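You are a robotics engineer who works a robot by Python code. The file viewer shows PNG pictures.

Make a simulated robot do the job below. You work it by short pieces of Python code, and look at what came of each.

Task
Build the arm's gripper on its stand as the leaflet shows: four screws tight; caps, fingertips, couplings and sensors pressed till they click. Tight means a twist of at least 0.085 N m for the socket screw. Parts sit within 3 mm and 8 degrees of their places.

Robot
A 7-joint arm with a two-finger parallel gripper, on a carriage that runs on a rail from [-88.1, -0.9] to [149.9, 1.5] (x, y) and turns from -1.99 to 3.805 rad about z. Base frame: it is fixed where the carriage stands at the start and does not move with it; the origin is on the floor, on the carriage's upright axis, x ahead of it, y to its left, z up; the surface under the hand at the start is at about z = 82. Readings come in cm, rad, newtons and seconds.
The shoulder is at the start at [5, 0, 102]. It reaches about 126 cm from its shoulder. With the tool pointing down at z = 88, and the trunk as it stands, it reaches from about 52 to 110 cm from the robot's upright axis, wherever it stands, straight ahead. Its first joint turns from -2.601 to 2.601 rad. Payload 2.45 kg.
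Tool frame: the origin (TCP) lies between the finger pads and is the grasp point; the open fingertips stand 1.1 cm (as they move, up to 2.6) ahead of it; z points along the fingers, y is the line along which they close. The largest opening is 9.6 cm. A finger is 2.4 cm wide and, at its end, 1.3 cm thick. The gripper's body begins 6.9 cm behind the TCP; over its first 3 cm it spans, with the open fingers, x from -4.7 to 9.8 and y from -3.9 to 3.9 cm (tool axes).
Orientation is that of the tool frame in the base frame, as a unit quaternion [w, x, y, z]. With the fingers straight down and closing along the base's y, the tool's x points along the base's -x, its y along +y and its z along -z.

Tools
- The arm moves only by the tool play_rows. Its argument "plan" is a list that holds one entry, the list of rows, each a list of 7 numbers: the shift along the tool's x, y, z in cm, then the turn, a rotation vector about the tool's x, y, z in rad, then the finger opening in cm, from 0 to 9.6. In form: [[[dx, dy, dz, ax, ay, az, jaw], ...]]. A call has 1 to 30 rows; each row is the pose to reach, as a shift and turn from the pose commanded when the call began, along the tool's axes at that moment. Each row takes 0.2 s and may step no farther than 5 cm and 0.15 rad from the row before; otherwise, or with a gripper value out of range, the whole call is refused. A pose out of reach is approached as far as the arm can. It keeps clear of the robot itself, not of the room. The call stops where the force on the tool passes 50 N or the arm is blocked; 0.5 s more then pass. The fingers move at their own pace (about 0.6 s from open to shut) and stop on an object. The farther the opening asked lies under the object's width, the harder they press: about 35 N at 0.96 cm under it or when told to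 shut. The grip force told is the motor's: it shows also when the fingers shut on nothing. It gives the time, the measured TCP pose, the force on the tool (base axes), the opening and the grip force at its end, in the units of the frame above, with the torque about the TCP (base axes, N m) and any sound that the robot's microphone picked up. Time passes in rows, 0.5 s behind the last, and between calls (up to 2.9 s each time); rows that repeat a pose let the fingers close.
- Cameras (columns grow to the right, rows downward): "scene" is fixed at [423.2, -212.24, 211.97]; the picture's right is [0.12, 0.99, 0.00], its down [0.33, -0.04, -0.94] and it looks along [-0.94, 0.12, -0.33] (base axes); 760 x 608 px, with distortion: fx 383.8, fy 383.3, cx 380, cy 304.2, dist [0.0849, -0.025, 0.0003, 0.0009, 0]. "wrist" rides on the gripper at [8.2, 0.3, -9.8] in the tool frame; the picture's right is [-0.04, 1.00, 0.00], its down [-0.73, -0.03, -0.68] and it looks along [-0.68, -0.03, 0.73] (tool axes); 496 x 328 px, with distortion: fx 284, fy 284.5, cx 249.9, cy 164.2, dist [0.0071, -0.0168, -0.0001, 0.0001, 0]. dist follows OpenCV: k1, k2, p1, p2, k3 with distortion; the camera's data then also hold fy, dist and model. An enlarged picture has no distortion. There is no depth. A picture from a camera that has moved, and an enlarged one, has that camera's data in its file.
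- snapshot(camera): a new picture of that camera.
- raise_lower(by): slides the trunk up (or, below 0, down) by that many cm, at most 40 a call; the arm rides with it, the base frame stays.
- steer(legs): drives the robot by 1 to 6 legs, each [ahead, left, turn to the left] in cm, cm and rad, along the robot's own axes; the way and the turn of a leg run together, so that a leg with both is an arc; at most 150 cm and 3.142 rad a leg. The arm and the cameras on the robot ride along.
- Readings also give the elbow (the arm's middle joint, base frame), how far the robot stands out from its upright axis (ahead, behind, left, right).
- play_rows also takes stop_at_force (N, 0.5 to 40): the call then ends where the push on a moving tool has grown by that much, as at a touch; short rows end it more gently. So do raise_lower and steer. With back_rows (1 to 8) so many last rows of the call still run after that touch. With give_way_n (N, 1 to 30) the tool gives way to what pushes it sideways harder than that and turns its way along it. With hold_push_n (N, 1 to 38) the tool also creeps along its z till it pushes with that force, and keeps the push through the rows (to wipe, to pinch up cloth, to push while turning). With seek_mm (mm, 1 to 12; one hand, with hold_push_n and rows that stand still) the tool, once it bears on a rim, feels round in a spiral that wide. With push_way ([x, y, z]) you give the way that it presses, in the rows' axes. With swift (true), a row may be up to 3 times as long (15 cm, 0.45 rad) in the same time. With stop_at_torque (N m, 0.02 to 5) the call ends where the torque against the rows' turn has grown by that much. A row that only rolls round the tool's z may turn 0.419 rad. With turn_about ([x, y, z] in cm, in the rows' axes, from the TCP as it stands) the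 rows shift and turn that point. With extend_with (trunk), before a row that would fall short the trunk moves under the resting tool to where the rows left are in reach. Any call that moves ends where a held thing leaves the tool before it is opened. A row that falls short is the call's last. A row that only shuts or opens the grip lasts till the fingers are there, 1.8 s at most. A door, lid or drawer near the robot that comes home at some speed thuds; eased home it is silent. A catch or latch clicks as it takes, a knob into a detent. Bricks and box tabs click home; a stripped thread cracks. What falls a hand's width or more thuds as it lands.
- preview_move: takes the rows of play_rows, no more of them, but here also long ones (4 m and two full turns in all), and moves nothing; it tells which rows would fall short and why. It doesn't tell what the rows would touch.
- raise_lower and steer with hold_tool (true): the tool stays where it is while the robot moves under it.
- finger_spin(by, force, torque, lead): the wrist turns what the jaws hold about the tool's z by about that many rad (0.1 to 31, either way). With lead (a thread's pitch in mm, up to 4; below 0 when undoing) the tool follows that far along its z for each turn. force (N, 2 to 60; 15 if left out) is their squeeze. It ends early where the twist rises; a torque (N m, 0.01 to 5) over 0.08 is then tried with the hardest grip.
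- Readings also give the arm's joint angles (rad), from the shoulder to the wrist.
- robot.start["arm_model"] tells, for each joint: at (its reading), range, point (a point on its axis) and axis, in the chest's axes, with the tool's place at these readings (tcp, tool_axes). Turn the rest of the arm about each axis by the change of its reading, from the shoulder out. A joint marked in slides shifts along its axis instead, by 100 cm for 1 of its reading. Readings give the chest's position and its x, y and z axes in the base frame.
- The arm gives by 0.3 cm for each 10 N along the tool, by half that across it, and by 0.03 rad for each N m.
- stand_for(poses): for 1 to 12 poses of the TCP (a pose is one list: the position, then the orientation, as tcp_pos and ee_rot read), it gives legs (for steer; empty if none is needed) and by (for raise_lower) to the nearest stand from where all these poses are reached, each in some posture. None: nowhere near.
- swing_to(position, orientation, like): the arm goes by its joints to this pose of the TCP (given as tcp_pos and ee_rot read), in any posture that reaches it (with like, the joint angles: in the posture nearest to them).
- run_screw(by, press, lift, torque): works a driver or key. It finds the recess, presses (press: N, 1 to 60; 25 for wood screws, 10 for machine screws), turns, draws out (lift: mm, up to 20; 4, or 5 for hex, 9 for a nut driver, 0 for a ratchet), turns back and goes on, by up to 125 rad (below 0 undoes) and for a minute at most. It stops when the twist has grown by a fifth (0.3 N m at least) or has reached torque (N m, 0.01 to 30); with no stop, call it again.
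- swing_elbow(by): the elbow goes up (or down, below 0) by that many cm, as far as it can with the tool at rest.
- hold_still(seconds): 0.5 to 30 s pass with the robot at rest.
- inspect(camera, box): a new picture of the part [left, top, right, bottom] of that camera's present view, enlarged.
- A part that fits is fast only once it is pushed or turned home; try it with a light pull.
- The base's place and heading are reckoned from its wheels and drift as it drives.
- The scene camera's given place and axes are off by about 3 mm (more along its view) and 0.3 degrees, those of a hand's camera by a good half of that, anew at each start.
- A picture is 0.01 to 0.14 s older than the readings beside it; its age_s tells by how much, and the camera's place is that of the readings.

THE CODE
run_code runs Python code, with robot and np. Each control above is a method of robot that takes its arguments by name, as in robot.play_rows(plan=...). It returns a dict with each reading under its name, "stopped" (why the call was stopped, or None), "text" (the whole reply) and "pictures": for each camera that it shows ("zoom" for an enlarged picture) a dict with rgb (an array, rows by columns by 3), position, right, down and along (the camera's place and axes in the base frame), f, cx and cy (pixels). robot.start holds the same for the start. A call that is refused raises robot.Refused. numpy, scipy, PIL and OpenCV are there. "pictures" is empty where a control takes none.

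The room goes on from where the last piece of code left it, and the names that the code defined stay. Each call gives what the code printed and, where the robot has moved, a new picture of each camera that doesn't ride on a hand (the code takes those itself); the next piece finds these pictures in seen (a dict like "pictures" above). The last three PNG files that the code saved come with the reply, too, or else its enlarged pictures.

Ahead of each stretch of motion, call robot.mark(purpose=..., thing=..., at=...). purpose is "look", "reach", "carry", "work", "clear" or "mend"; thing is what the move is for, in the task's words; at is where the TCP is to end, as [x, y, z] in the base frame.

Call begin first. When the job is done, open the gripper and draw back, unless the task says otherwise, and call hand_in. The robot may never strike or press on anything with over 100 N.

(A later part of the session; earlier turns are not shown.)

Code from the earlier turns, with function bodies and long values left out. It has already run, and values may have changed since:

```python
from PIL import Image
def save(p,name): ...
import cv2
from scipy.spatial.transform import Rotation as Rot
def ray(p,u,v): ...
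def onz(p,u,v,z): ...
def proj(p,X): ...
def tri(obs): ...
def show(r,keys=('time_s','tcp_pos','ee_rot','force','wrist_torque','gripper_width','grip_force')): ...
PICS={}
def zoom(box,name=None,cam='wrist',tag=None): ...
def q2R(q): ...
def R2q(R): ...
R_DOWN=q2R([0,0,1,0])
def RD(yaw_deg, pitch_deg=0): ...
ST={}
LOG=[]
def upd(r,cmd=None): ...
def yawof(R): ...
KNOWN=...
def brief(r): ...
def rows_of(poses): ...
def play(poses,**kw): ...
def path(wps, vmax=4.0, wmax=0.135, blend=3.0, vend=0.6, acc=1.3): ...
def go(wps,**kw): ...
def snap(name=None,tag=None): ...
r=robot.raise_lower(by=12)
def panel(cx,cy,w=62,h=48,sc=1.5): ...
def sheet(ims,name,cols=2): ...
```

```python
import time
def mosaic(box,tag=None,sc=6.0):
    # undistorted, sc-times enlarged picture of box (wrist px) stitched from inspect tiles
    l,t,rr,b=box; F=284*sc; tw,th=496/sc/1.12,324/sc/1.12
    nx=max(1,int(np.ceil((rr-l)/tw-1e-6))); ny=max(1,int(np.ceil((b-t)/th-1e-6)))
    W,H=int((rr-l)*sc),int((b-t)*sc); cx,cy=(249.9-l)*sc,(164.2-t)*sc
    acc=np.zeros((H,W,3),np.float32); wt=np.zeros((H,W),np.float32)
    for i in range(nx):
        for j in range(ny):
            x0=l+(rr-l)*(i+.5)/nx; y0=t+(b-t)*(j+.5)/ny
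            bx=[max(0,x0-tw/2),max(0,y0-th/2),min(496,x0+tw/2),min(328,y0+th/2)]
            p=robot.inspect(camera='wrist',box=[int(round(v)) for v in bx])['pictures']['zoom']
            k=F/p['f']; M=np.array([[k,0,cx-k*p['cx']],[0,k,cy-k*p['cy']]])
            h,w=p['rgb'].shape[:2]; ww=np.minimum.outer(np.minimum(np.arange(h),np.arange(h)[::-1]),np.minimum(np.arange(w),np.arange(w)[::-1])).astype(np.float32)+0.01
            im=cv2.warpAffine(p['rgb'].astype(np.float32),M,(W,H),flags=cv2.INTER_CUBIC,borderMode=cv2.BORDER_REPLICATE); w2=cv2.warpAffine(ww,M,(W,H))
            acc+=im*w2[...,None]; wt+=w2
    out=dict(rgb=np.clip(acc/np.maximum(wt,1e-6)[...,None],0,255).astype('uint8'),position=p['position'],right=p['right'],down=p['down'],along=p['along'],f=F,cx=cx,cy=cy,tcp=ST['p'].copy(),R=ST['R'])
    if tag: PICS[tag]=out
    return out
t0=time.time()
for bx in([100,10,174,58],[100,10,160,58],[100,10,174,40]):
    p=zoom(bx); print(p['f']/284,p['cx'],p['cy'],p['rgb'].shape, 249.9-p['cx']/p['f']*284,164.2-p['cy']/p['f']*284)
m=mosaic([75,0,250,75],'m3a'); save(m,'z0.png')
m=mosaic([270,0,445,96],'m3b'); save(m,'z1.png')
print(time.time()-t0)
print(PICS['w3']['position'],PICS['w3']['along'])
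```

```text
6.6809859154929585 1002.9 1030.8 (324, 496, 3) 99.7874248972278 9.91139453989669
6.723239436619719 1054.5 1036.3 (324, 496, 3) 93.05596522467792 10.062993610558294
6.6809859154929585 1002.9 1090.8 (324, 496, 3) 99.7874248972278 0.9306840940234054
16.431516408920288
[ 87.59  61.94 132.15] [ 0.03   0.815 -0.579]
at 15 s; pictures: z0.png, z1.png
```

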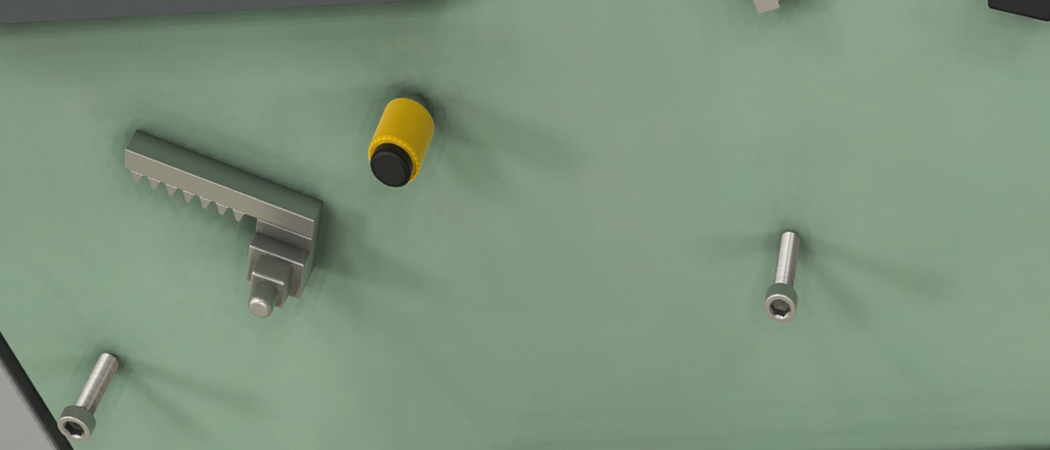

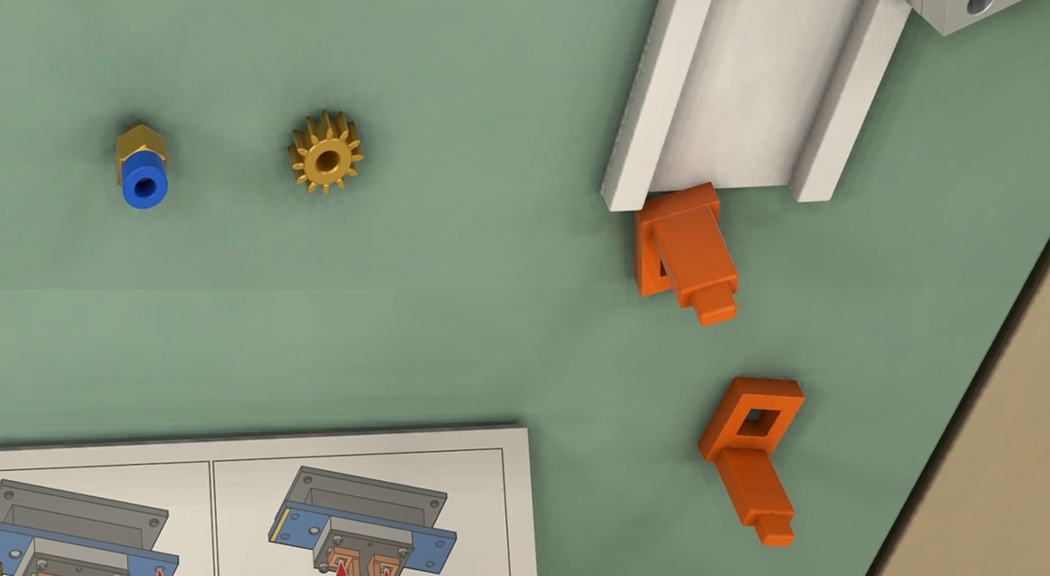

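```python
robot.mark(purpose='look',thing='the stand, on the way to the blue plate',at=[86,63,104])
go([([86,63,104],RD(85),9.6)])
snap('w0.png','w4')
```

```text
t=17.0 p=[85.93, 63.07, 104.17] yaw=85.22 z=(-0.001,0.001) F=[-0.7, 0.1, 0.3] T=[-0.02, -0.01, -0.01] w=9.6 g=0.1 q=[-1.117, 1.768, 0.093, 0.058, 0.003, -1.766, 0.124] stopped=None
   >> joints allow a turn about the tool's z of: [2.793, -3.142]
at 17 s; pictures: scene, w0.png
```

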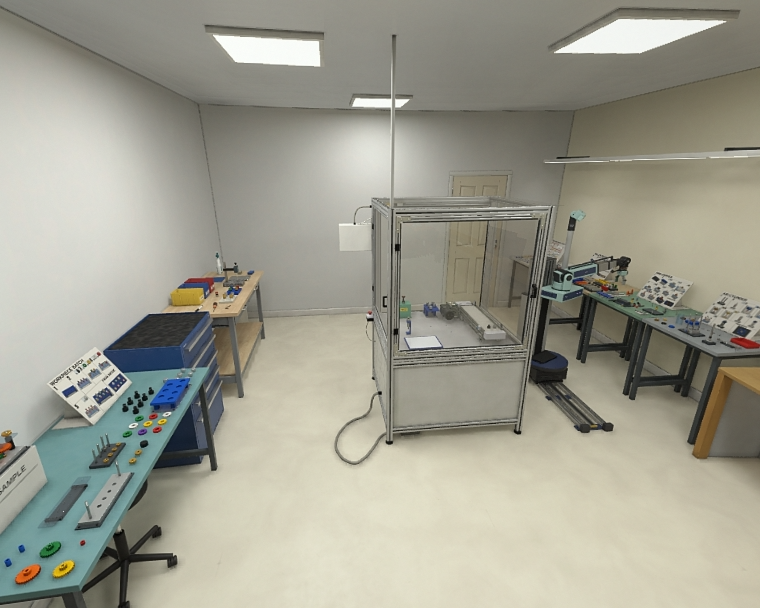

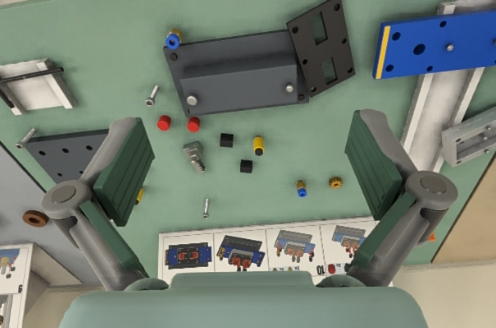

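```python
def mosaic(box,tag=None,sc=6.0):
    l,t,rr,b=box; F=284*sc; tw,th=496/sc/1.04,324/sc/1.04
    nx=max(1,int(np.ceil((rr-l-tw)/(tw-6)-1e-6))+1); ny=max(1,int(np.ceil((b-t-th)/(th-5)-1e-6))+1)
    xs=np.linspace(l+tw/2,rr-tw/2,nx) if nx>1 else [(l+rr)/2]; ys=np.linspace(t+th/2,b-th/2,ny) if ny>1 else [(t+b)/2]
    W,H=int((rr-l)*sc),int((b-t)*sc); cx,cy=(249.9-l)*sc,(164.2-t)*sc
    acc=np.zeros((H,W,3),np.float32); wt=np.zeros((H,W),np.float32)
    for x0 in xs:
        for y0 in ys:
            bx=[max(0,x0-tw/2),max(0,y0-th/2),min(496,x0+tw/2),min(328,y0+th/2)]
            p=robot.inspect(camera='wrist',box=[int(round(v)) for v in bx])['pictures']['zoom']
            k=F/p['f']; M=np.array([[k,0,cx-k*p['cx']],[0,k,cy-k*p['cy']]])
            h,w=p['rgb'].shape[:2]; ww=np.minimum.outer(np.minimum(np.arange(h),np.arange(h)[::-1]),np.minimum(np.arange(w),np.arange(w)[::-1])).astype(np.float32)+0.01
            im=cv2.warpAffine(p['rgb'].astype(np.float32),M,(W,H),flags=cv2.INTER_CUBIC,borderMode=cv2.BORDER_REPLICATE); w2=cv2.warpAffine(ww,M,(W,H))
            acc+=im*w2[...,None]; wt+=w2
    out=dict(rgb=np.clip(acc/np.maximum(wt,1e-6)[...,None],0,255).astype('uint8'),position=p['position'],right=p['right'],down=p['down'],along=p['along'],f=F,cx=cx,cy=cy,tcp=ST['p'].copy(),R=ST['R'])
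    if tag: PICS[tag]=out
    return out
def crop(p,box,sc=1):
    l,t,r,b=[int(v) for v in box]; q=dict(p)
    M=np.array([[sc,0,-l*sc+(sc-1)/2],[0,sc,-t*sc+(sc-1)/2]],float)
    q['rgb']=cv2.warpAffine(p['rgb'],M,(int((r-l)*sc),int((b-t)*sc)),flags=cv2.INTER_CUBIC)
    q['f']=p['f']*sc; q['cx']=p['cx']*sc+M[0,2]; q['cy']=p['cy']*sc+M[1,2]
    return q
def gam(p,g=0.6):
    q=dict(p); q['rgb']=(255*(p['rgb']/255.)**g).astype('uint8'); return q
m=mosaic([135,0,365,225],'m4'); save(gam(m,0.75),'z0.png')
m=mosaic([365,0,496,170],'m4b'); save(m,'z1.png')
m=mosaic([0,50,80,155],'m4c'); save(m,'z2.png')
```

```text
at 17 s; pictures: z0.png, z1.png, z2.png
```

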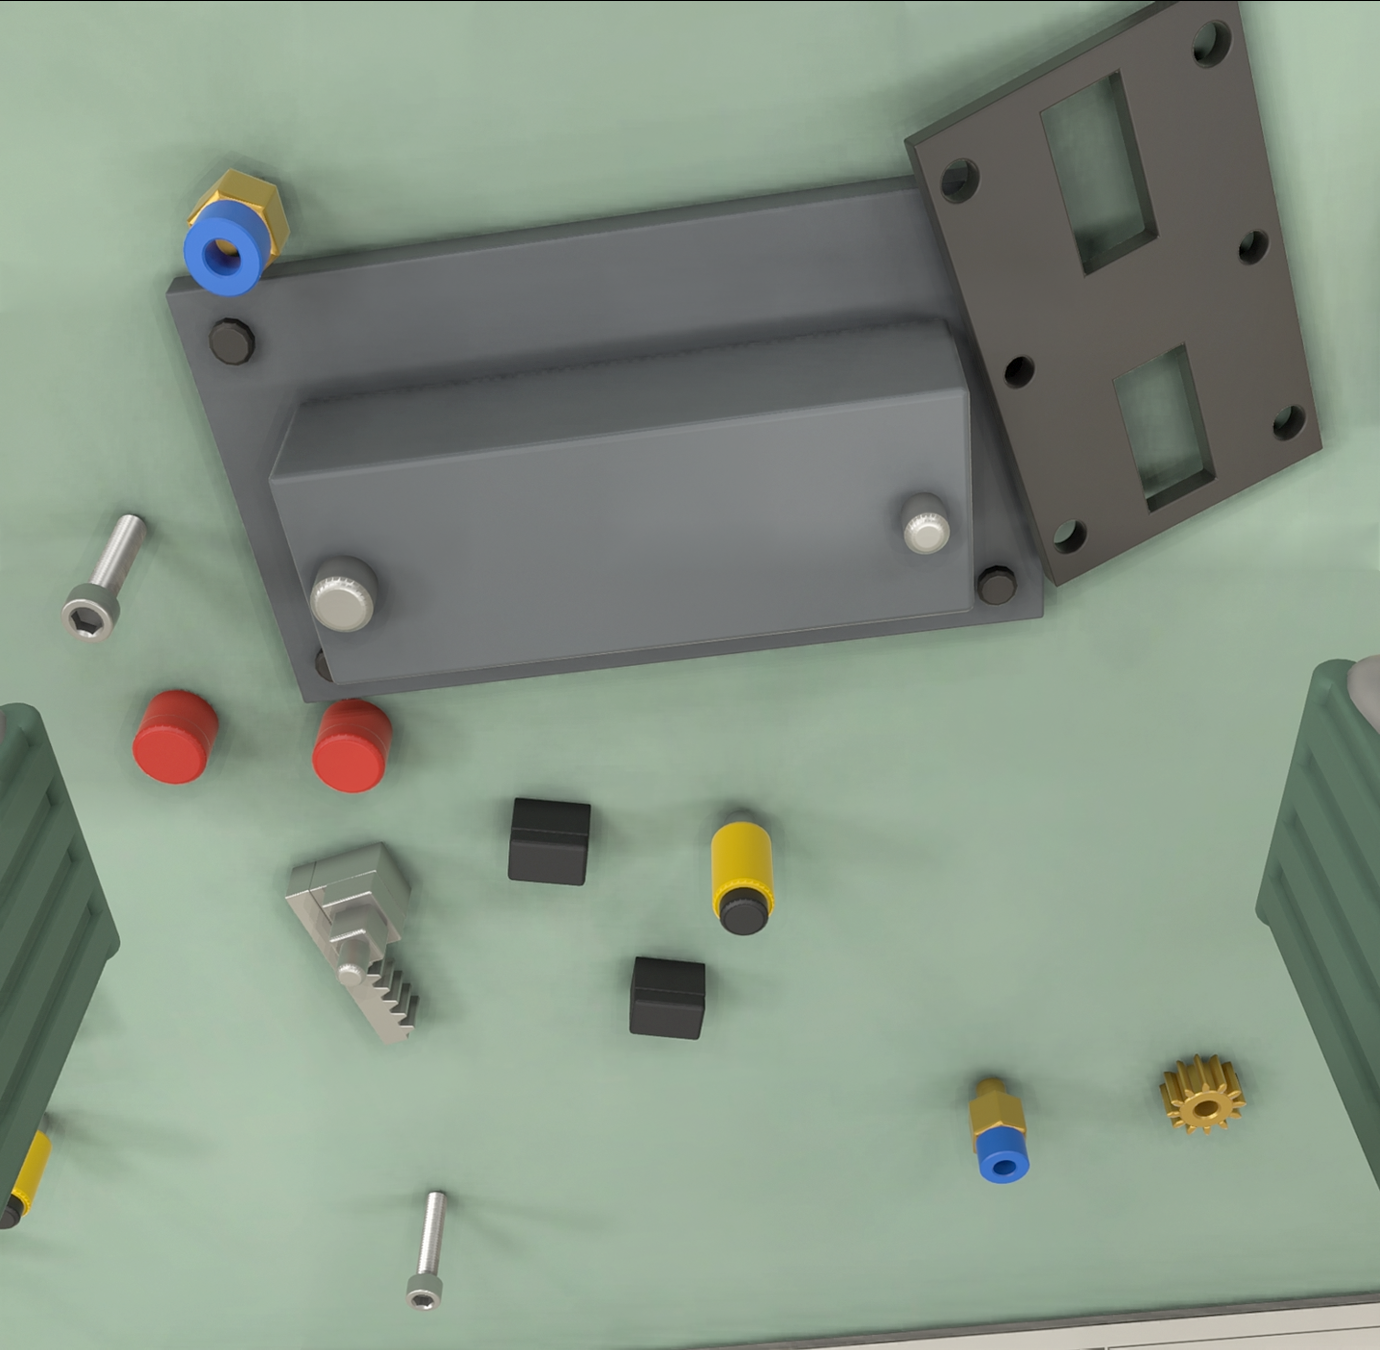

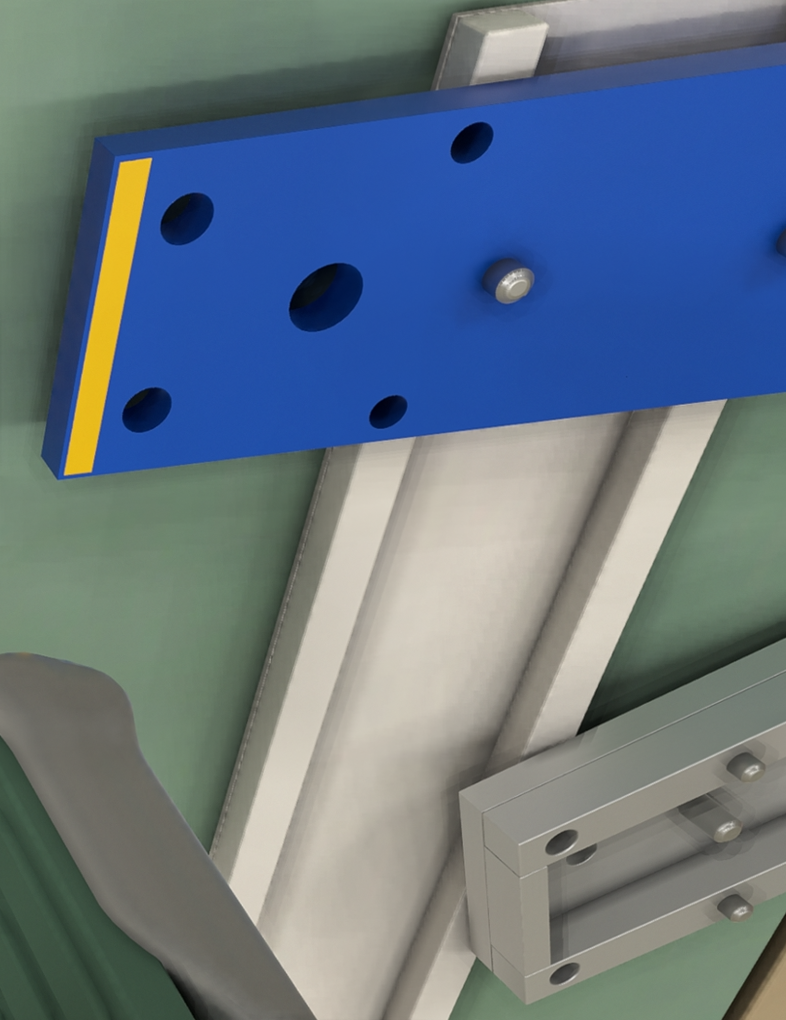

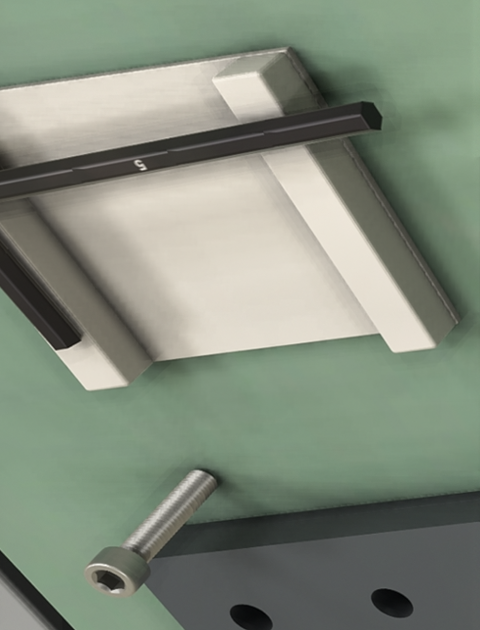

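```python
robot.mark(purpose='reach',thing='the blue plate',at=[63,68,84])
go([([58,68,98],RD(0),9.6)])
snap('w0.png','w5')
```

```text
t=20.3 p=[58.0, 67.91, 98.15] yaw=-0.11 z=(-0.000,-0.002) F=[0.5, 0.1, -0.2] T=[-0.02, -0.03, 0.01] w=9.6 g=0.0 q=[-1.517, 1.655, 0.145, 0.112, 0.0, -1.655, 2.012] stopped=None
   >> joints allow a turn about the tool's z of: [0.873, -4.887]
at 20 s; pictures: scene, w0.png
```

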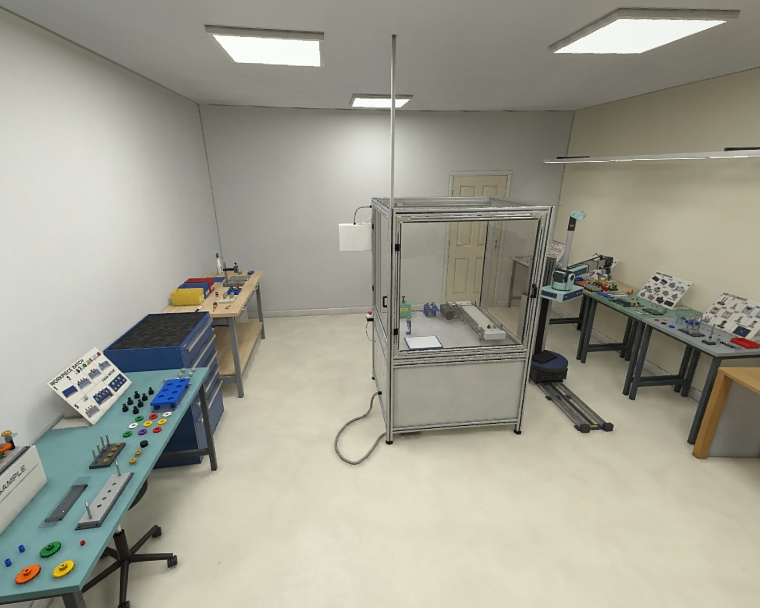

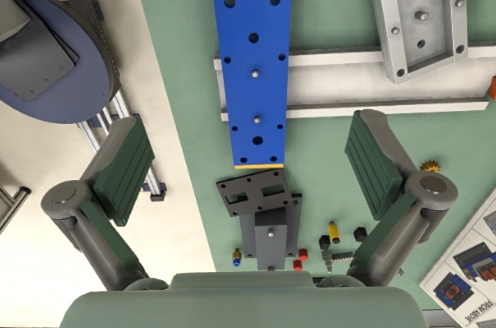

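```python
m=mosaic([205,0,305,175],'m5a'); save(gam(m,0.75),'z0.png')
m=mosaic([205,160,360,275],'m5b'); save(gam(crop(m,[0,0,930,690],1.5),0.7),'z1.png')
m=mosaic([365,0,496,120],'m5c'); save(m,'z2.png')
```

```text
at 20 s; pictures: z0.png, z1.png, z2.png
```

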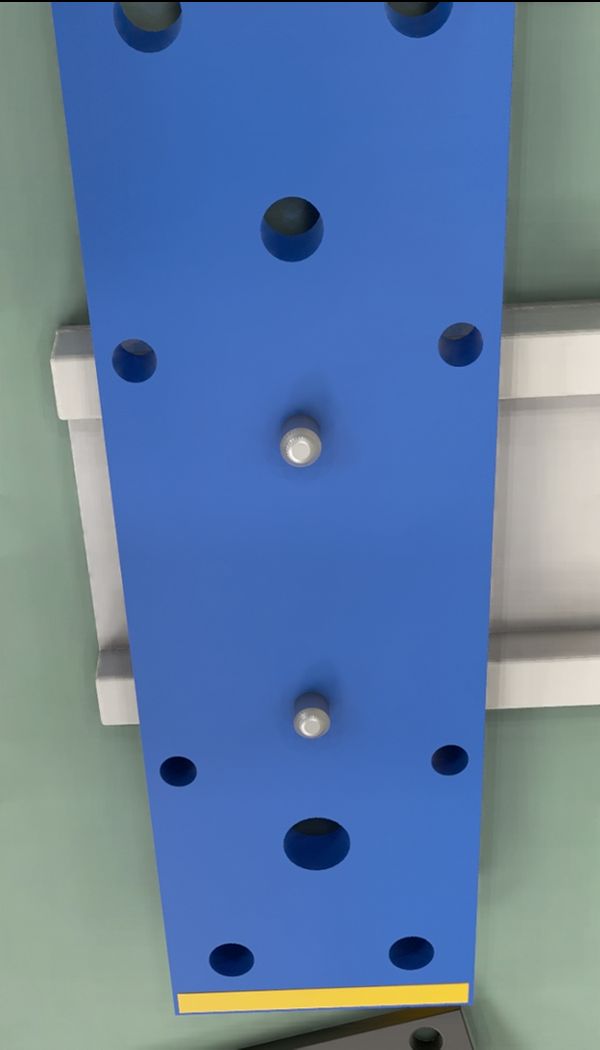

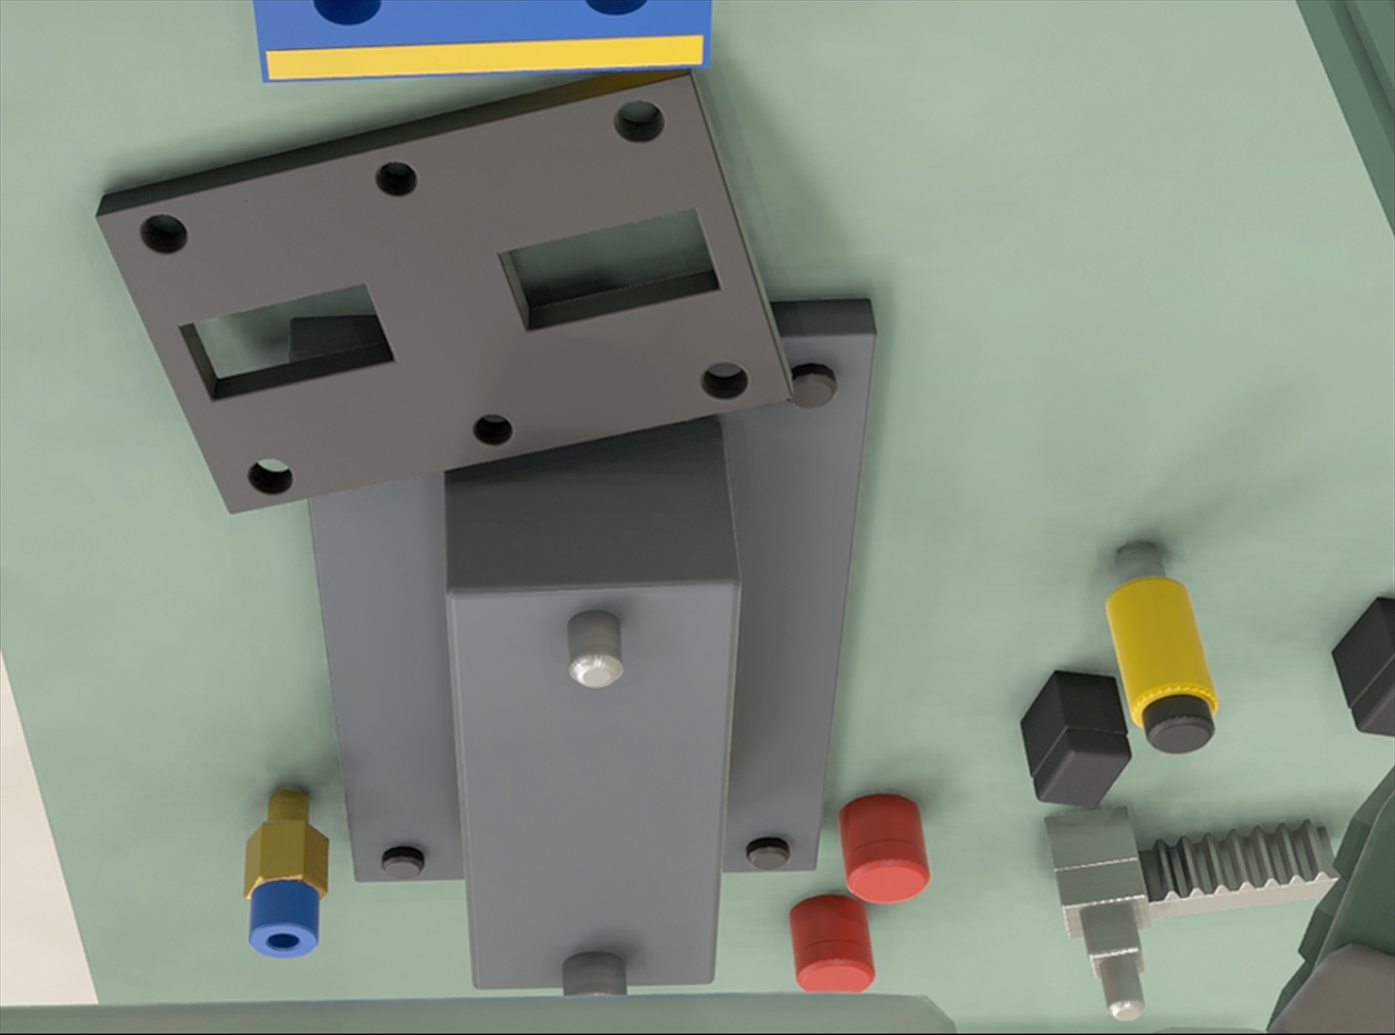

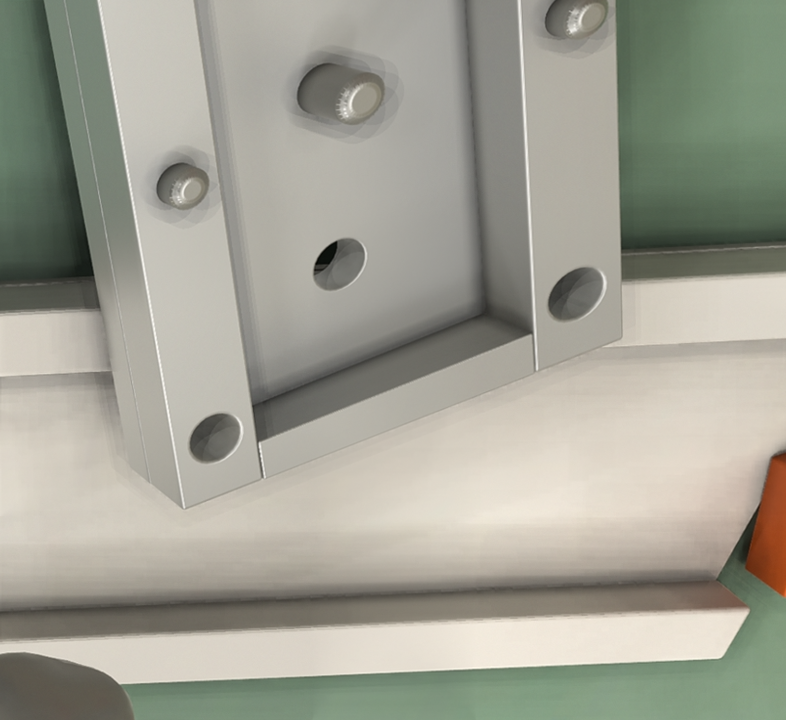

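```python
from scipy.ndimage import map_coordinates,gaussian_filter
from scipy.optimize import least_squares
def _sm(p):
    if '_g' not in p or p['_g'].shape!=p['rgb'].shape or p.get('_id')!=id(p['rgb']):
        p['_g']=cv2.GaussianBlur(np.sqrt(p['rgb'].astype(np.float32)+4)*16,(0,0),0.9); p['_id']=id(p['rgb'])
    return p['_g']
def edge_search(p,P,N,band,pol=0,prior=0.6):
    g=_sm(p); ts=np.arange(-band-1,band+1.01,0.5)
    U=P[:,None,:]+N[:,None,:]*ts[None,:,None]
    T=np.stack([-N[:,1],N[:,0]],1); S=0
    for o in(-1,0,1):
        V=U+T[:,None,:]*o
        S=S+np.stack([map_coordinates(g[...,c],[V[...,1],V[...,0]],order=1,mode='nearest') for c in range(3)],-1)/3
    D=(S[:,2:]-S[:,:-2]); G=np.linalg.norm(D,axis=-1) if pol==0 else np.maximum(pol*D.sum(-1)/1.73,0)
    tt=ts[1:-1]; k=np.argmax((G*(1-prior*(tt/(band+1))**2))[:,1:-1],1)+1; i=np.arange(len(P))
    a,b,c=G[i,k-1],G[i,k],G[i,k+1]; off=np.clip(0.5*(a-c)/np.minimum(a-2*b+c,-1e-6),-1,1)
    E=P+N*(tt[k]+0.5*off)[:,None]
    h,w=g.shape[:2]; ok=(P[:,0]>band+2)&(P[:,0]<w-band-3)&(P[:,1]>band+3)&(P[:,1]<h-band-3)
    return E,b*ok
def basis(n):
    n=np.array(n,float); n/=np.linalg.norm(n); a=np.array([1.,0,0])-n*n[0]; a/=np.linalg.norm(a); return a,np.cross(n,a),n
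def onplane(p,UV,X0,n):
    UV=np.atleast_2d(UV); d=((UV[:,0]-p['cx'])/p['f'])[:,None]*p['right']+((UV[:,1]-p['cy'])/p['f'])[:,None]*p['down']+p['along']
    o=np.array(p['position']); return o+d*(((np.array(X0)-o)@n)/(d@n))[:,None]
DRAW=[]
def circ(p,u,v,r,z,n=(0,0,1),band=4,pol=0,arc=None,fixr=False):
    a,b,n=basis(n); C=onz(p,u,v,z); th=np.linspace(0,2*np.pi,72,endpoint=False)
    for it,bd in enumerate((band,band*0.7,2)):
        rad=np.outer(np.cos(th),a)+np.outer(np.sin(th),b); P=proj(p,C+r*rad)
        T=np.roll(P,-1,0)-np.roll(P,1,0); N=np.stack([T[:,1],-T[:,0]],1); N/=np.linalg.norm(N,axis=1)[:,None]
        N*=np.sign(((P-P.mean(0))*N).sum(1))[:,None]
        E,s=edge_search(p,P,N,bd,pol)
        m=s>0.15*np.percentile(s,75)
        if arc is not None:
            an=np.degrees(np.arctan2(N[:,1],N[:,0])); m&=((an-arc[0])%360)<=((arc[1]-arc[0])%360)
        Q=onplane(p,E[m],C,n)-C; q=np.stack([Q@a,Q@b],1); px=np.linalg.norm(C-p['position'])/p['f']
        f=least_squares(lambda x:(np.hypot(q[:,0]-x[0],q[:,1]-x[1])-(r if fixr else x[2]))/px,[0,0,r],loss='cauchy',f_scale=0.6)
        C=C+f.x[0]*a+f.x[1]*b; r=r if fixr else f.x[2]
    uv=proj(p,C)[0]; DRAW.append((p,proj(p,C+r*rad),uv))
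    return dict(uv=uv,r=r,C=C,res=float(np.median(np.abs(f.fun))))
def line(p,A,B,band=4,pol=0,trim=0.08):
    A,B=np.array(A,float),np.array(B,float)
    for bd in(band,2):
        L=np.linalg.norm(B-A); t=(B-A)/L; nn=np.array([-t[1],t[0]]); s_=np.linspace(trim,1-trim,max(8,int(L/3)))
        P=A+np.outer(s_*L,t); E,s=edge_search(p,P,np.tile(nn,(len(P),1)),bd,pol); m=s>0.2*np.percentile(s,75)
        d=(E[m]-A)@nn; x=s_[m]
        f=least_squares(lambda c:c[0]*(1-x)+c[1]*x-d,[np.median(d)]*2,loss='cauchy',f_scale=0.5)
        A,B=A+nn*f.x[0],B+nn*f.x[1]
    DRAW.append((p,np.array([A,B]),None))
    return A,B
def isect(l1,l2):
    h=lambda l:np.cross([*l[0],1],[*l[1],1]); x=np.cross(h(l1),h(l2)); return x[:2]/x[2]
def poly(p,pts,band=4):
    ls=[line(p,pts[i],pts[(i+1)%len(pts)],band) for i in range(len(pts))]
    return [isect(ls[i-1],ls[i]) for i in range(len(pts))]
def overlay(p,name=None,box=None,sc=1,g=0.75,extra=()):
    box=box or [0,0,p['rgb'].shape[1],p['rgb'].shape[0]]; q=gam(crop(p,box,sc),g); im=np.ascontiguousarray(q['rgb'])
    f=lambda P:np.round(((np.array(P)-box[:2])*sc+(sc-1)/2)*16).astype(np.int32)
    for pp,P,uv in list(DRAW)+[(p,proj(p,e),None) for e in extra]:
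        if pp is p:
            cv2.polylines(im,[f(P)],uv is not None,(255,0,255),1,cv2.LINE_AA,4)
            if uv is not None: cv2.circle(im,tuple(int(t) for t in f(uv)),24,(255,0,0),-1,cv2.LINE_AA,4)
    im=Image.fromarray(im)
    if name: im.save(name)
    return im
OBS={}
def ob(name,tag,uv): OBS.setdefault(name,{})[tag]=np.array(uv,float)
def oc(name,tag,u,v,r,z,**kw):
    c=circ(PICS[tag],u,v,r,z,**kw); ob(name,tag,c['uv']); print(name,tag,c['uv'],'r %.3f'%c['r'],c['C'],'res %.2f'%c['res']); return c
def b5(u,v): return ((u+.5)/1.5-.5,(v+.5)/1.5-.5)
DRAW.clear()
for n,(u,v),r in[('P_big',(317,844),.53),('P_small',(292,229),.43),('P_s1',(231,960),.38),('P_s2',(411,953),.38),('P_t1',(178,771),.3),('P_t2',(449,760),.3),('P_t3',(134,361),.3),('P_t4',(460,345),.3),('P_c1',(148,17),.42),('P_c2',(419,4),.42)]:
    oc(n,'m5a',u,v,r,84,band=5)
for n,(u,v),r in[('P_big',(326,297),.53),('P_s1',(187,218),.38),('P_s2',(147,410),.38),('P_t1',(472,143),.3),('P_t2',(388,412),.3)]:
    oc(n,'m4b',u,v,r,84,band=5)
for n in OBS:
    if len(OBS[n])>1: print(n,tri([(PICS[t],*uv) for t,uv in OBS[n].items()]))
overlay(PICS['m5a'],'z0.png'); overlay(PICS['m4b'],'z1.png',[0,0,786,500]);
```

```text
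P_big m5a [316.321 843.899] r 0.592 [68.59  68.236 84.   ] res 0.07
P_small m5a [291.512 229.433] r 0.428 [58.006 68.131 84.   ] res 0.06
P_s1 m5a [231.131 959.726] r 0.421 [71.293 66.565 84.   ] res 0.07
P_s2 m5a [410.895 953.082] r 0.422 [71.266 69.961 84.   ] res 0.05
P_t1 m5a [177.794 771.213] r 0.314 [66.913 65.892 84.   ] res 0.03
P_t2 m5a [449.319 759.972] r 0.314 [66.87  70.548 84.   ] res 0.05
P_t3 m5a [133.939 360.681] r 0.318 [59.729 65.816 84.   ] res 0.06
P_t4 m5a [460.02  344.536] r 0.318 [59.686 70.478 84.   ] res 0.04
P_c1 m5a [147.2    14.579] r 0.430 [55.325 66.401 84.   ] res 0.08
P_c2 m5a [418.329  -0.933] r 0.431 [55.29  69.804 84.   ] res 0.03
P_big m4b [325.524 297.431] r 0.593 [68.592 68.384 84.   ] res 0.09
P_s1 m4b [186.669 218.826] r 0.424 [71.302 66.714 84.   ] res 0.06
P_s2 m4b [146.499 409.776] r 0.423 [71.272 70.102 84.   ] res 0.05
P_t1 m4b [471.549 142.634] r 0.315 [66.914 66.045 84.   ] res 0.06
P_t2 m4b [387.86  411.736] r 0.313 [66.873 70.691 84.   ] res 0.07
P_big (array([68.598, 68.298, 84.036]), [0.068, 0.068])
P_s1 (array([71.3  , 66.63 , 84.035]), [0.07, 0.07])
P_s2 (array([71.275, 70.017, 84.034]), [0.065, 0.065])
P_t1 (array([66.918, 65.96 , 84.039]), [0.072, 0.072])
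P_t2 (array([66.882, 70.605, 84.032]), [0.065, 0.065])
at 20 s; pictures: z0.png, z1.png
```

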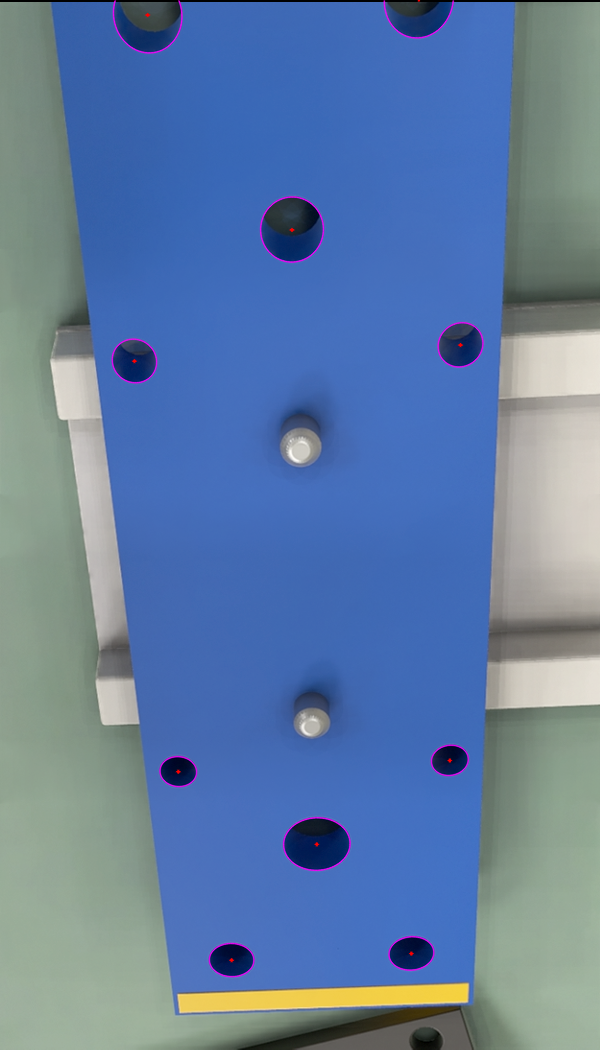

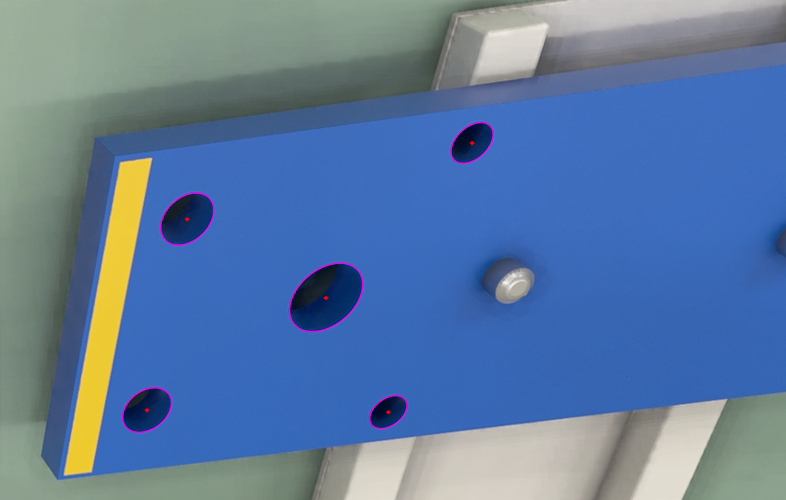

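```python
DRAW.clear()
nc=(-0.25,0.03,0.97)
for n,(u,v),r in[('C_a',(960,180),.33),('C_b',(1211,44),.33),('C_c',(1070,535),.33),('C_d',(1289,422),.33),('C_p1',(1019,371),.27),('C_p2',(1253,247),.27)]: oc(n,'m4',u,v,r,83.2,n=nc,band=5)
for n,(u,v),r in[('C_a',(270,477),.33),('C_b',(164,233),.33),('C_c',(724,381),.33),('C_d',(639,121),.33),('C_p1',(492,429),.27),('C_p2',(396,179),.27)]: oc(n,'m5b',*b5(u,v),r,83.2,n=nc,band=4)
oc('S_small','m4',927,538,.2,86.2,band=3); oc('S_big','m4',342,607,.36,86.2,band=3)
oc('S_small','m5b',*b5(596,676),.2,86.2,band=3)
oc('cpl2','m4',223,256,.63,85.2); oc('cpl2','m5b',*b5(284,939),.63,85.2,arc=(-10,190))
oc('cpl1','m4',1004,1165,.63,85.2,arc=(-10,190)); oc('cpl1','m3b',145,186,.63,85.2,arc=(-10,190))
oc('gear','m4',1206,1107,.35,83.2); oc('gear','m3b',328,161,.35,83.2)
oc('sen1','m4',744,916,.47,85.7,band=3,arc=(-10,190)); oc('sen1','m5b',*b5(1180,735),.47,85.7,band=3,arc=(-10,190))
oc('capA','m4',349,763,.72,83.5,band=3,arc=(-10,190)); oc('capA','m5b',*b5(888,881),.72,83.5,band=3,arc=(-10,190))
oc('capB','m4',170,756,.72,83.5,band=3,arc=(-10,190))
oc('sen2','m3a',390,169,.47,85.7,band=3,arc=(-10,190))
oc('sc2','m4',424,1299,.48,85.6,band=3,arc=(-10,190)); oc('sc2','m3a',781,308,.48,85.6,band=3,arc=(-10,190))
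oc('sc1','m4',87,620,.48,85.6,band=3,arc=(-10,190)); oc('sc4','m3a',75,427,.48,85.6,band=3,arc=(-10,190)); oc('sc3','m4c',109,579,.48,85.6,band=3,arc=(10,210))
for n in OBS:
    if len(OBS[n])>1: print(n,tri([(PICS[t],*uv) for t,uv in OBS[n].items()]))
overlay(PICS['m4'],'z0.png'); overlay(PICS['m5b'],'z1.png',sc=1.5);
```

```text
C_a m4 [960.444 180.896] r 0.353 [81.388 65.101 83.198] res 0.53
C_b m4 [1212.549   44.108] r 0.328 [77.284 63.486 83.194] res 0.32
C_c m4 [1069.633  536.771] r 0.361 [79.343 72.084 83.201] res 0.25
C_d m4 [1288.601  422.937] r 0.335 [75.311 70.218 83.202] res 0.26
C_p1 m4 [1019.276  372.103] r 0.295 [80.36  68.6   83.199] res 0.29
C_p2 m4 [1253.546  246.738] r 0.282 [76.296 66.84  83.198] res 0.31
C_a m5b [179.973 317.386] r 0.342 [81.987 64.748 83.196] res 0.32
C_b m5b [108.794 155.734] r 0.326 [76.356 63.657 83.203] res 0.33
C_c m5b [482.6   253.633] r 0.340 [79.944 71.766 83.198] res 0.32
C_d m5b [425.503  80.852] r 0.330 [74.393 70.357 83.202] res 0.35
C_p1 m5b [328.104 286.118] r 0.289 [80.959 68.254 83.201] res 0.24
C_p2 m5b [263.774 119.098] r 0.277 [75.378 67.007 83.199] res 0.26
S_small m4 [927.577 536.767] r 0.211 [82.405 70.08  86.2  ] res 0.10
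S_big m4 [340.407 607.71 ] r 0.386 [93.157 70.171 86.2  ] res 0.17
S_small m5b [396.769 452.072] r 0.239 [83.225 69.692 86.2  ] res 0.50
cpl2 m4 [222.54  257.226] r 0.635 [93.675 64.127 85.2  ] res 0.09
cpl2 m5b [188.514 627.133] r 0.615 [92.906 64.222 85.2  ] res 0.18
cpl1 m4 [1004.347 1167.217] r 0.624 [80.857 88.624 85.2  ] res 0.15
cpl1 m3b [145.001 186.914] r 0.644 [80.817 88.864 85.2  ] res 0.04
gear m4 [1206.033 1108.086] r 0.303 [75.29  89.274 83.2  ] res 0.13
gear m3b [327.241 160.528] r 0.316 [75.215 89.424 83.2  ] res 0.11
sen1 m4 [743.778 916.859] r 0.526 [86.586 78.976 85.7  ] res 0.10
sen1 m5b [787.142 490.924] r 0.486 [86.022 79.046 85.7  ] res 0.28
capA m4 [348.323 763.354] r 0.776 [94.785 75.417 83.5  ] res 0.18
capA m5b [591.114 587.895] r 0.756 [94.367 75.423 83.5  ] res 0.33
capB m4 [169.327 754.25 ] r 0.779 [98.552 74.699 83.5  ] res 0.16
sen2 m3a [390.078 168.033] r 0.538 [106.885  86.923  85.7  ] res 0.14
sc2 m4 [ 427.242 1299.03 ] r 0.383 [96.554 91.646 85.6  ] res 0.38
sc2 m3a [783.264 303.413] r 0.413 [96.592 91.629 85.6  ] res 0.25
sc1 m4 [ 86.947 615.806] r 0.457 [98.11  70.076 85.6  ] res 0.74
sc4 m3a [ 73.947 428.591] r 0.503 [120.155  95.083  85.6  ] res 0.17
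sc3 m4c [111.13  577.033] r 0.448 [116.965  74.075  85.6  ] res 0.82
P_big (array([68.598, 68.298, 84.036]), [0.068, 0.068])
P_s1 (array([71.3  , 66.63 , 84.035]), [0.07, 0.07])
P_s2 (array([71.275, 70.017, 84.034]), [0.065, 0.065])
P_t1 (array([66.918, 65.96 , 84.039]), [0.072, 0.072])
P_t2 (array([66.882, 70.605, 84.032]), [0.065, 0.065])
C_a (array([81.42 , 64.873, 83.671]), [0.069, 0.069])
C_b (array([77.099, 63.6  , 82.544]), [0.07, 0.07])
C_c (array([79.415, 71.751, 83.676]), [0.06, 0.06])
C_d (array([75.09 , 70.477, 82.543]), [0.068, 0.068])
C_p1 (array([80.412, 68.312, 83.68 ]), [0.069, 0.069])
C_p2 (array([76.093, 67.033, 82.542]), [0.063, 0.063])
S_small (array([82.439, 69.707, 86.753]), [0.062, 0.062])
cpl2 (array([93.777, 64.2  , 84.774]), [0.064, 0.064])
cpl1 (array([80.778, 89.073, 84.826]), [0.021, 0.021])
gear (array([75.177, 89.559, 82.952]), [0.03, 0.03])
sen1 (array([86.596, 79.234, 85.366]), [0.023, 0.023])
capA (array([94.841, 75.529, 83.269]), [0.039, 0.039])
sc2 (array([96.563, 91.619, 85.619]), [0.022, 0.022])
at 20 s; pictures: z0.png, z1.png
```

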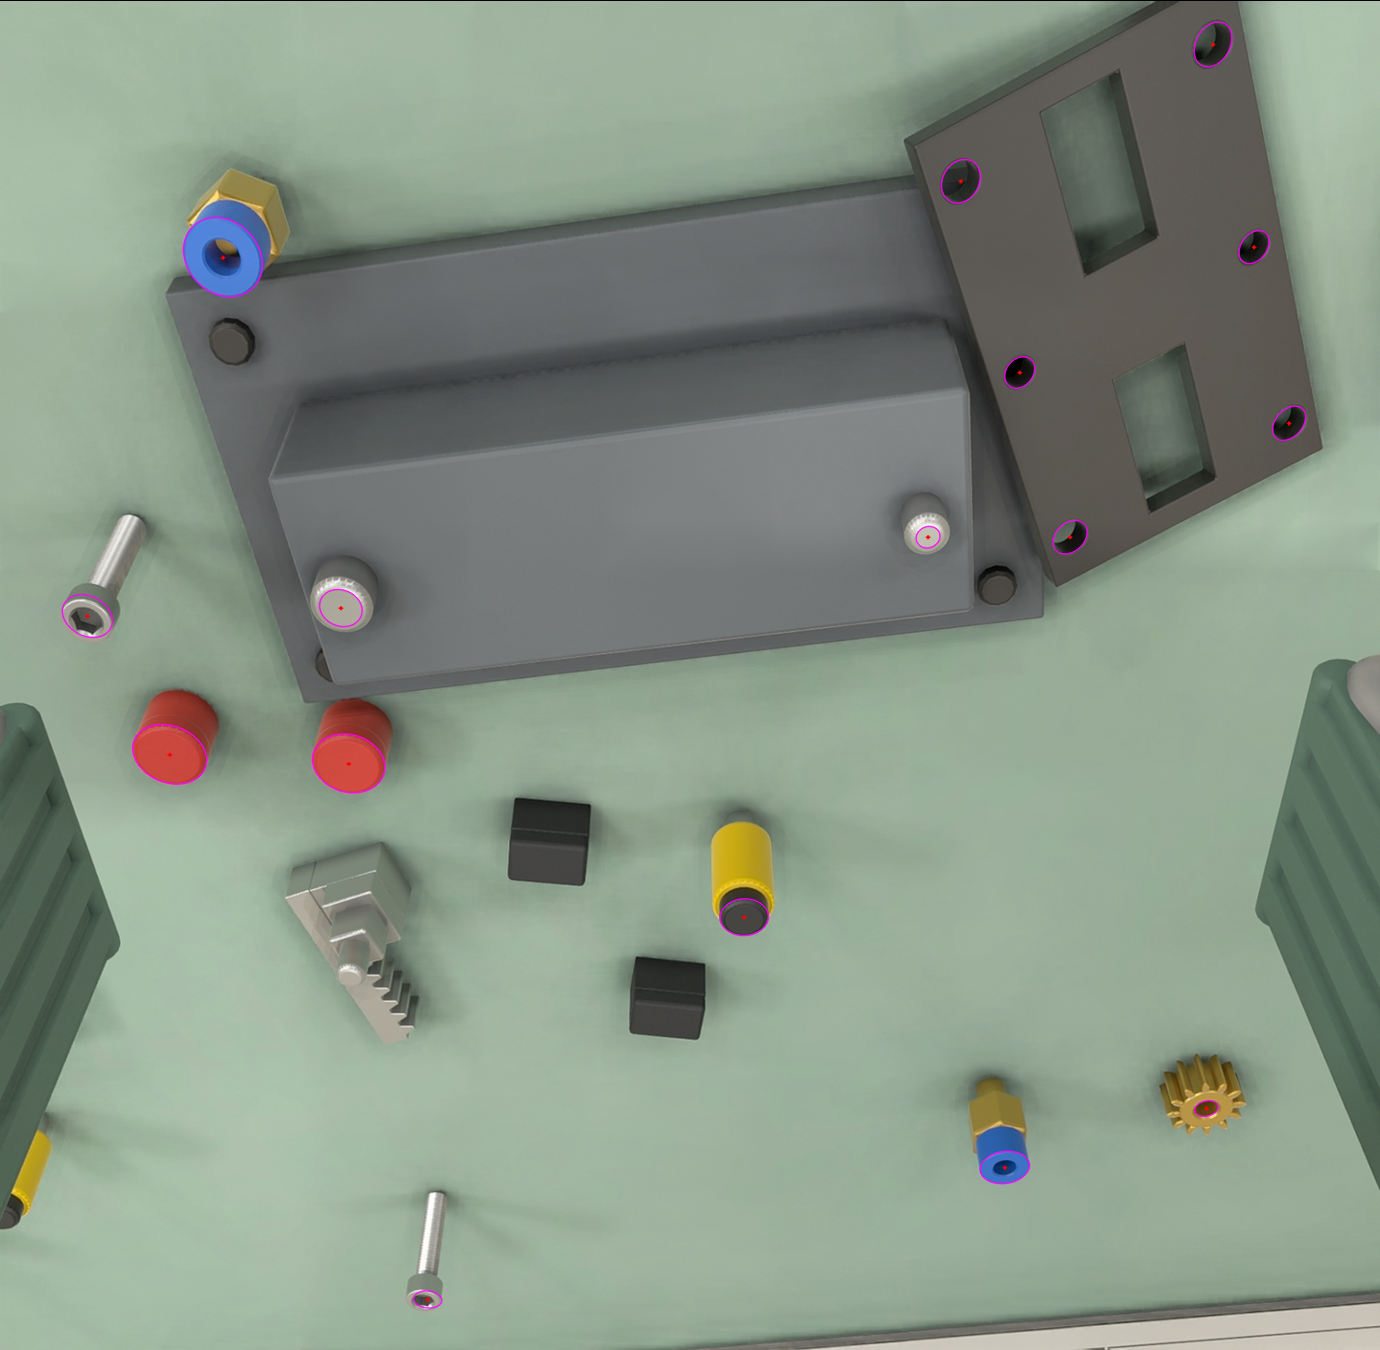

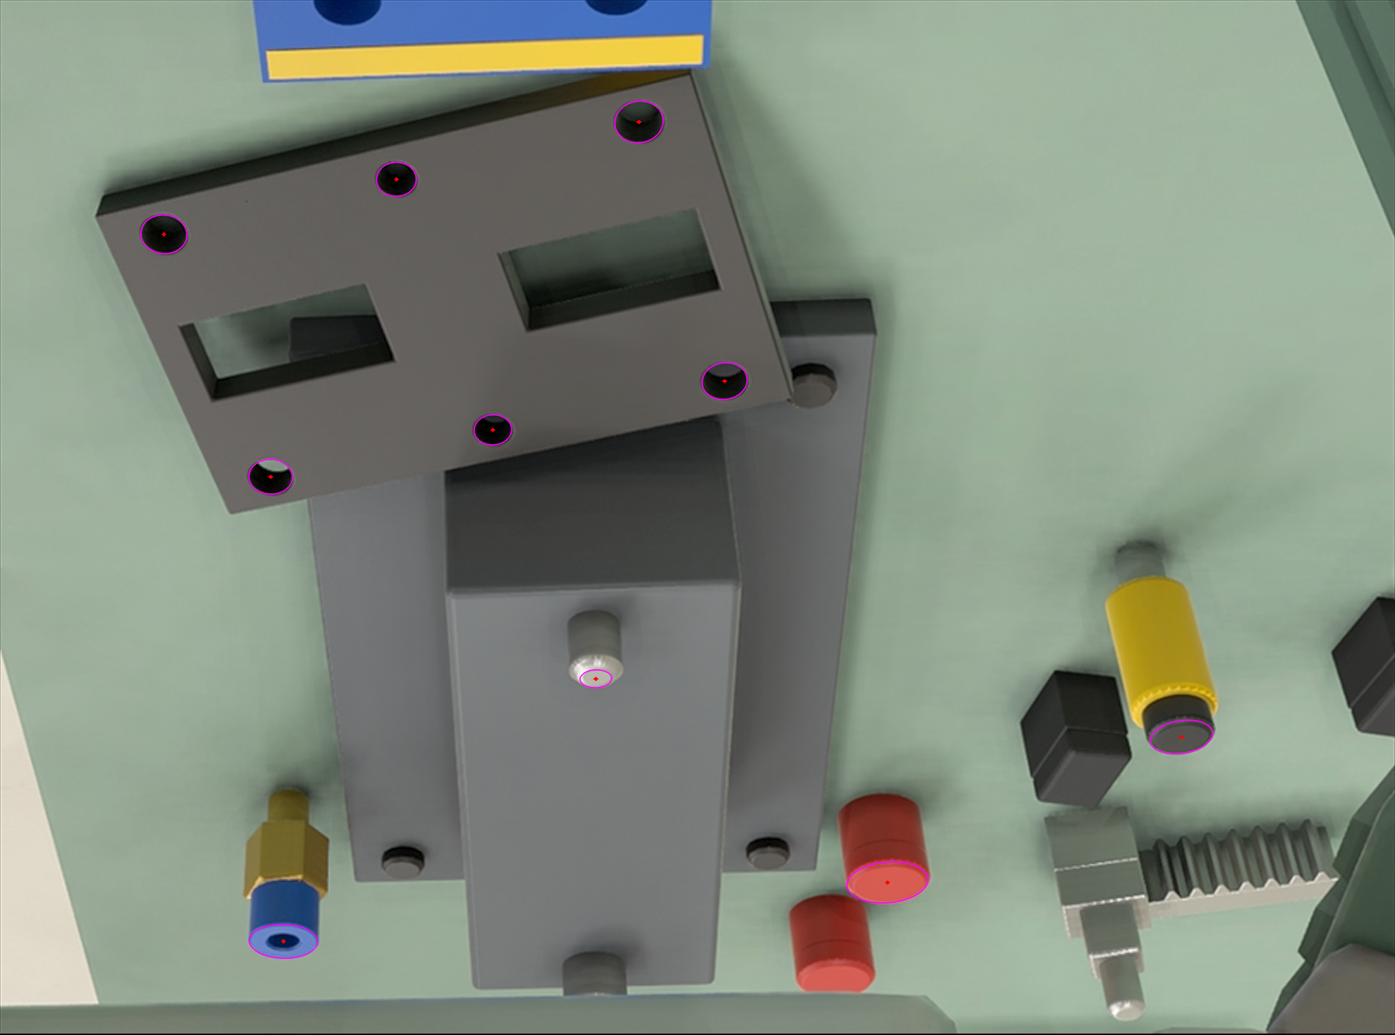

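```python
m=mosaic([80,105,165,235],'f5L'); m2=mosaic([335,100,420,230],'f5R')
sheet([Image.fromarray(gam(crop(m,[0,0,510,780],1.4),0.7)['rgb']),Image.fromarray(gam(crop(m2,[0,0,510,780],1.4),0.7)['rgb'])],'z0.png')
for t in('m3a','m4','m5a'):
    p=PICS[t]; Ri=p['R'].inv(); print(t,Ri.apply(p['position']-p['tcp']),Ri.apply(p['right']),Ri.apply(p['down']),Ri.apply(p['along']))
```

```text
m3a [ 8.293  0.462 -9.942] [-0.04   0.999 -0.   ] [-0.734 -0.03  -0.678] [-0.678 -0.027  0.735]
m4 [ 8.291  0.323 -9.721] [-0.039  0.999 -0.003] [-0.733 -0.031 -0.68 ] [-0.68  -0.024  0.733]
m5a [ 8.17   0.194 -9.87 ] [-0.039  0.999 -0.003] [-0.734 -0.03  -0.678] [-0.678 -0.024  0.735]
at 20 s; pictures: z0.png
```

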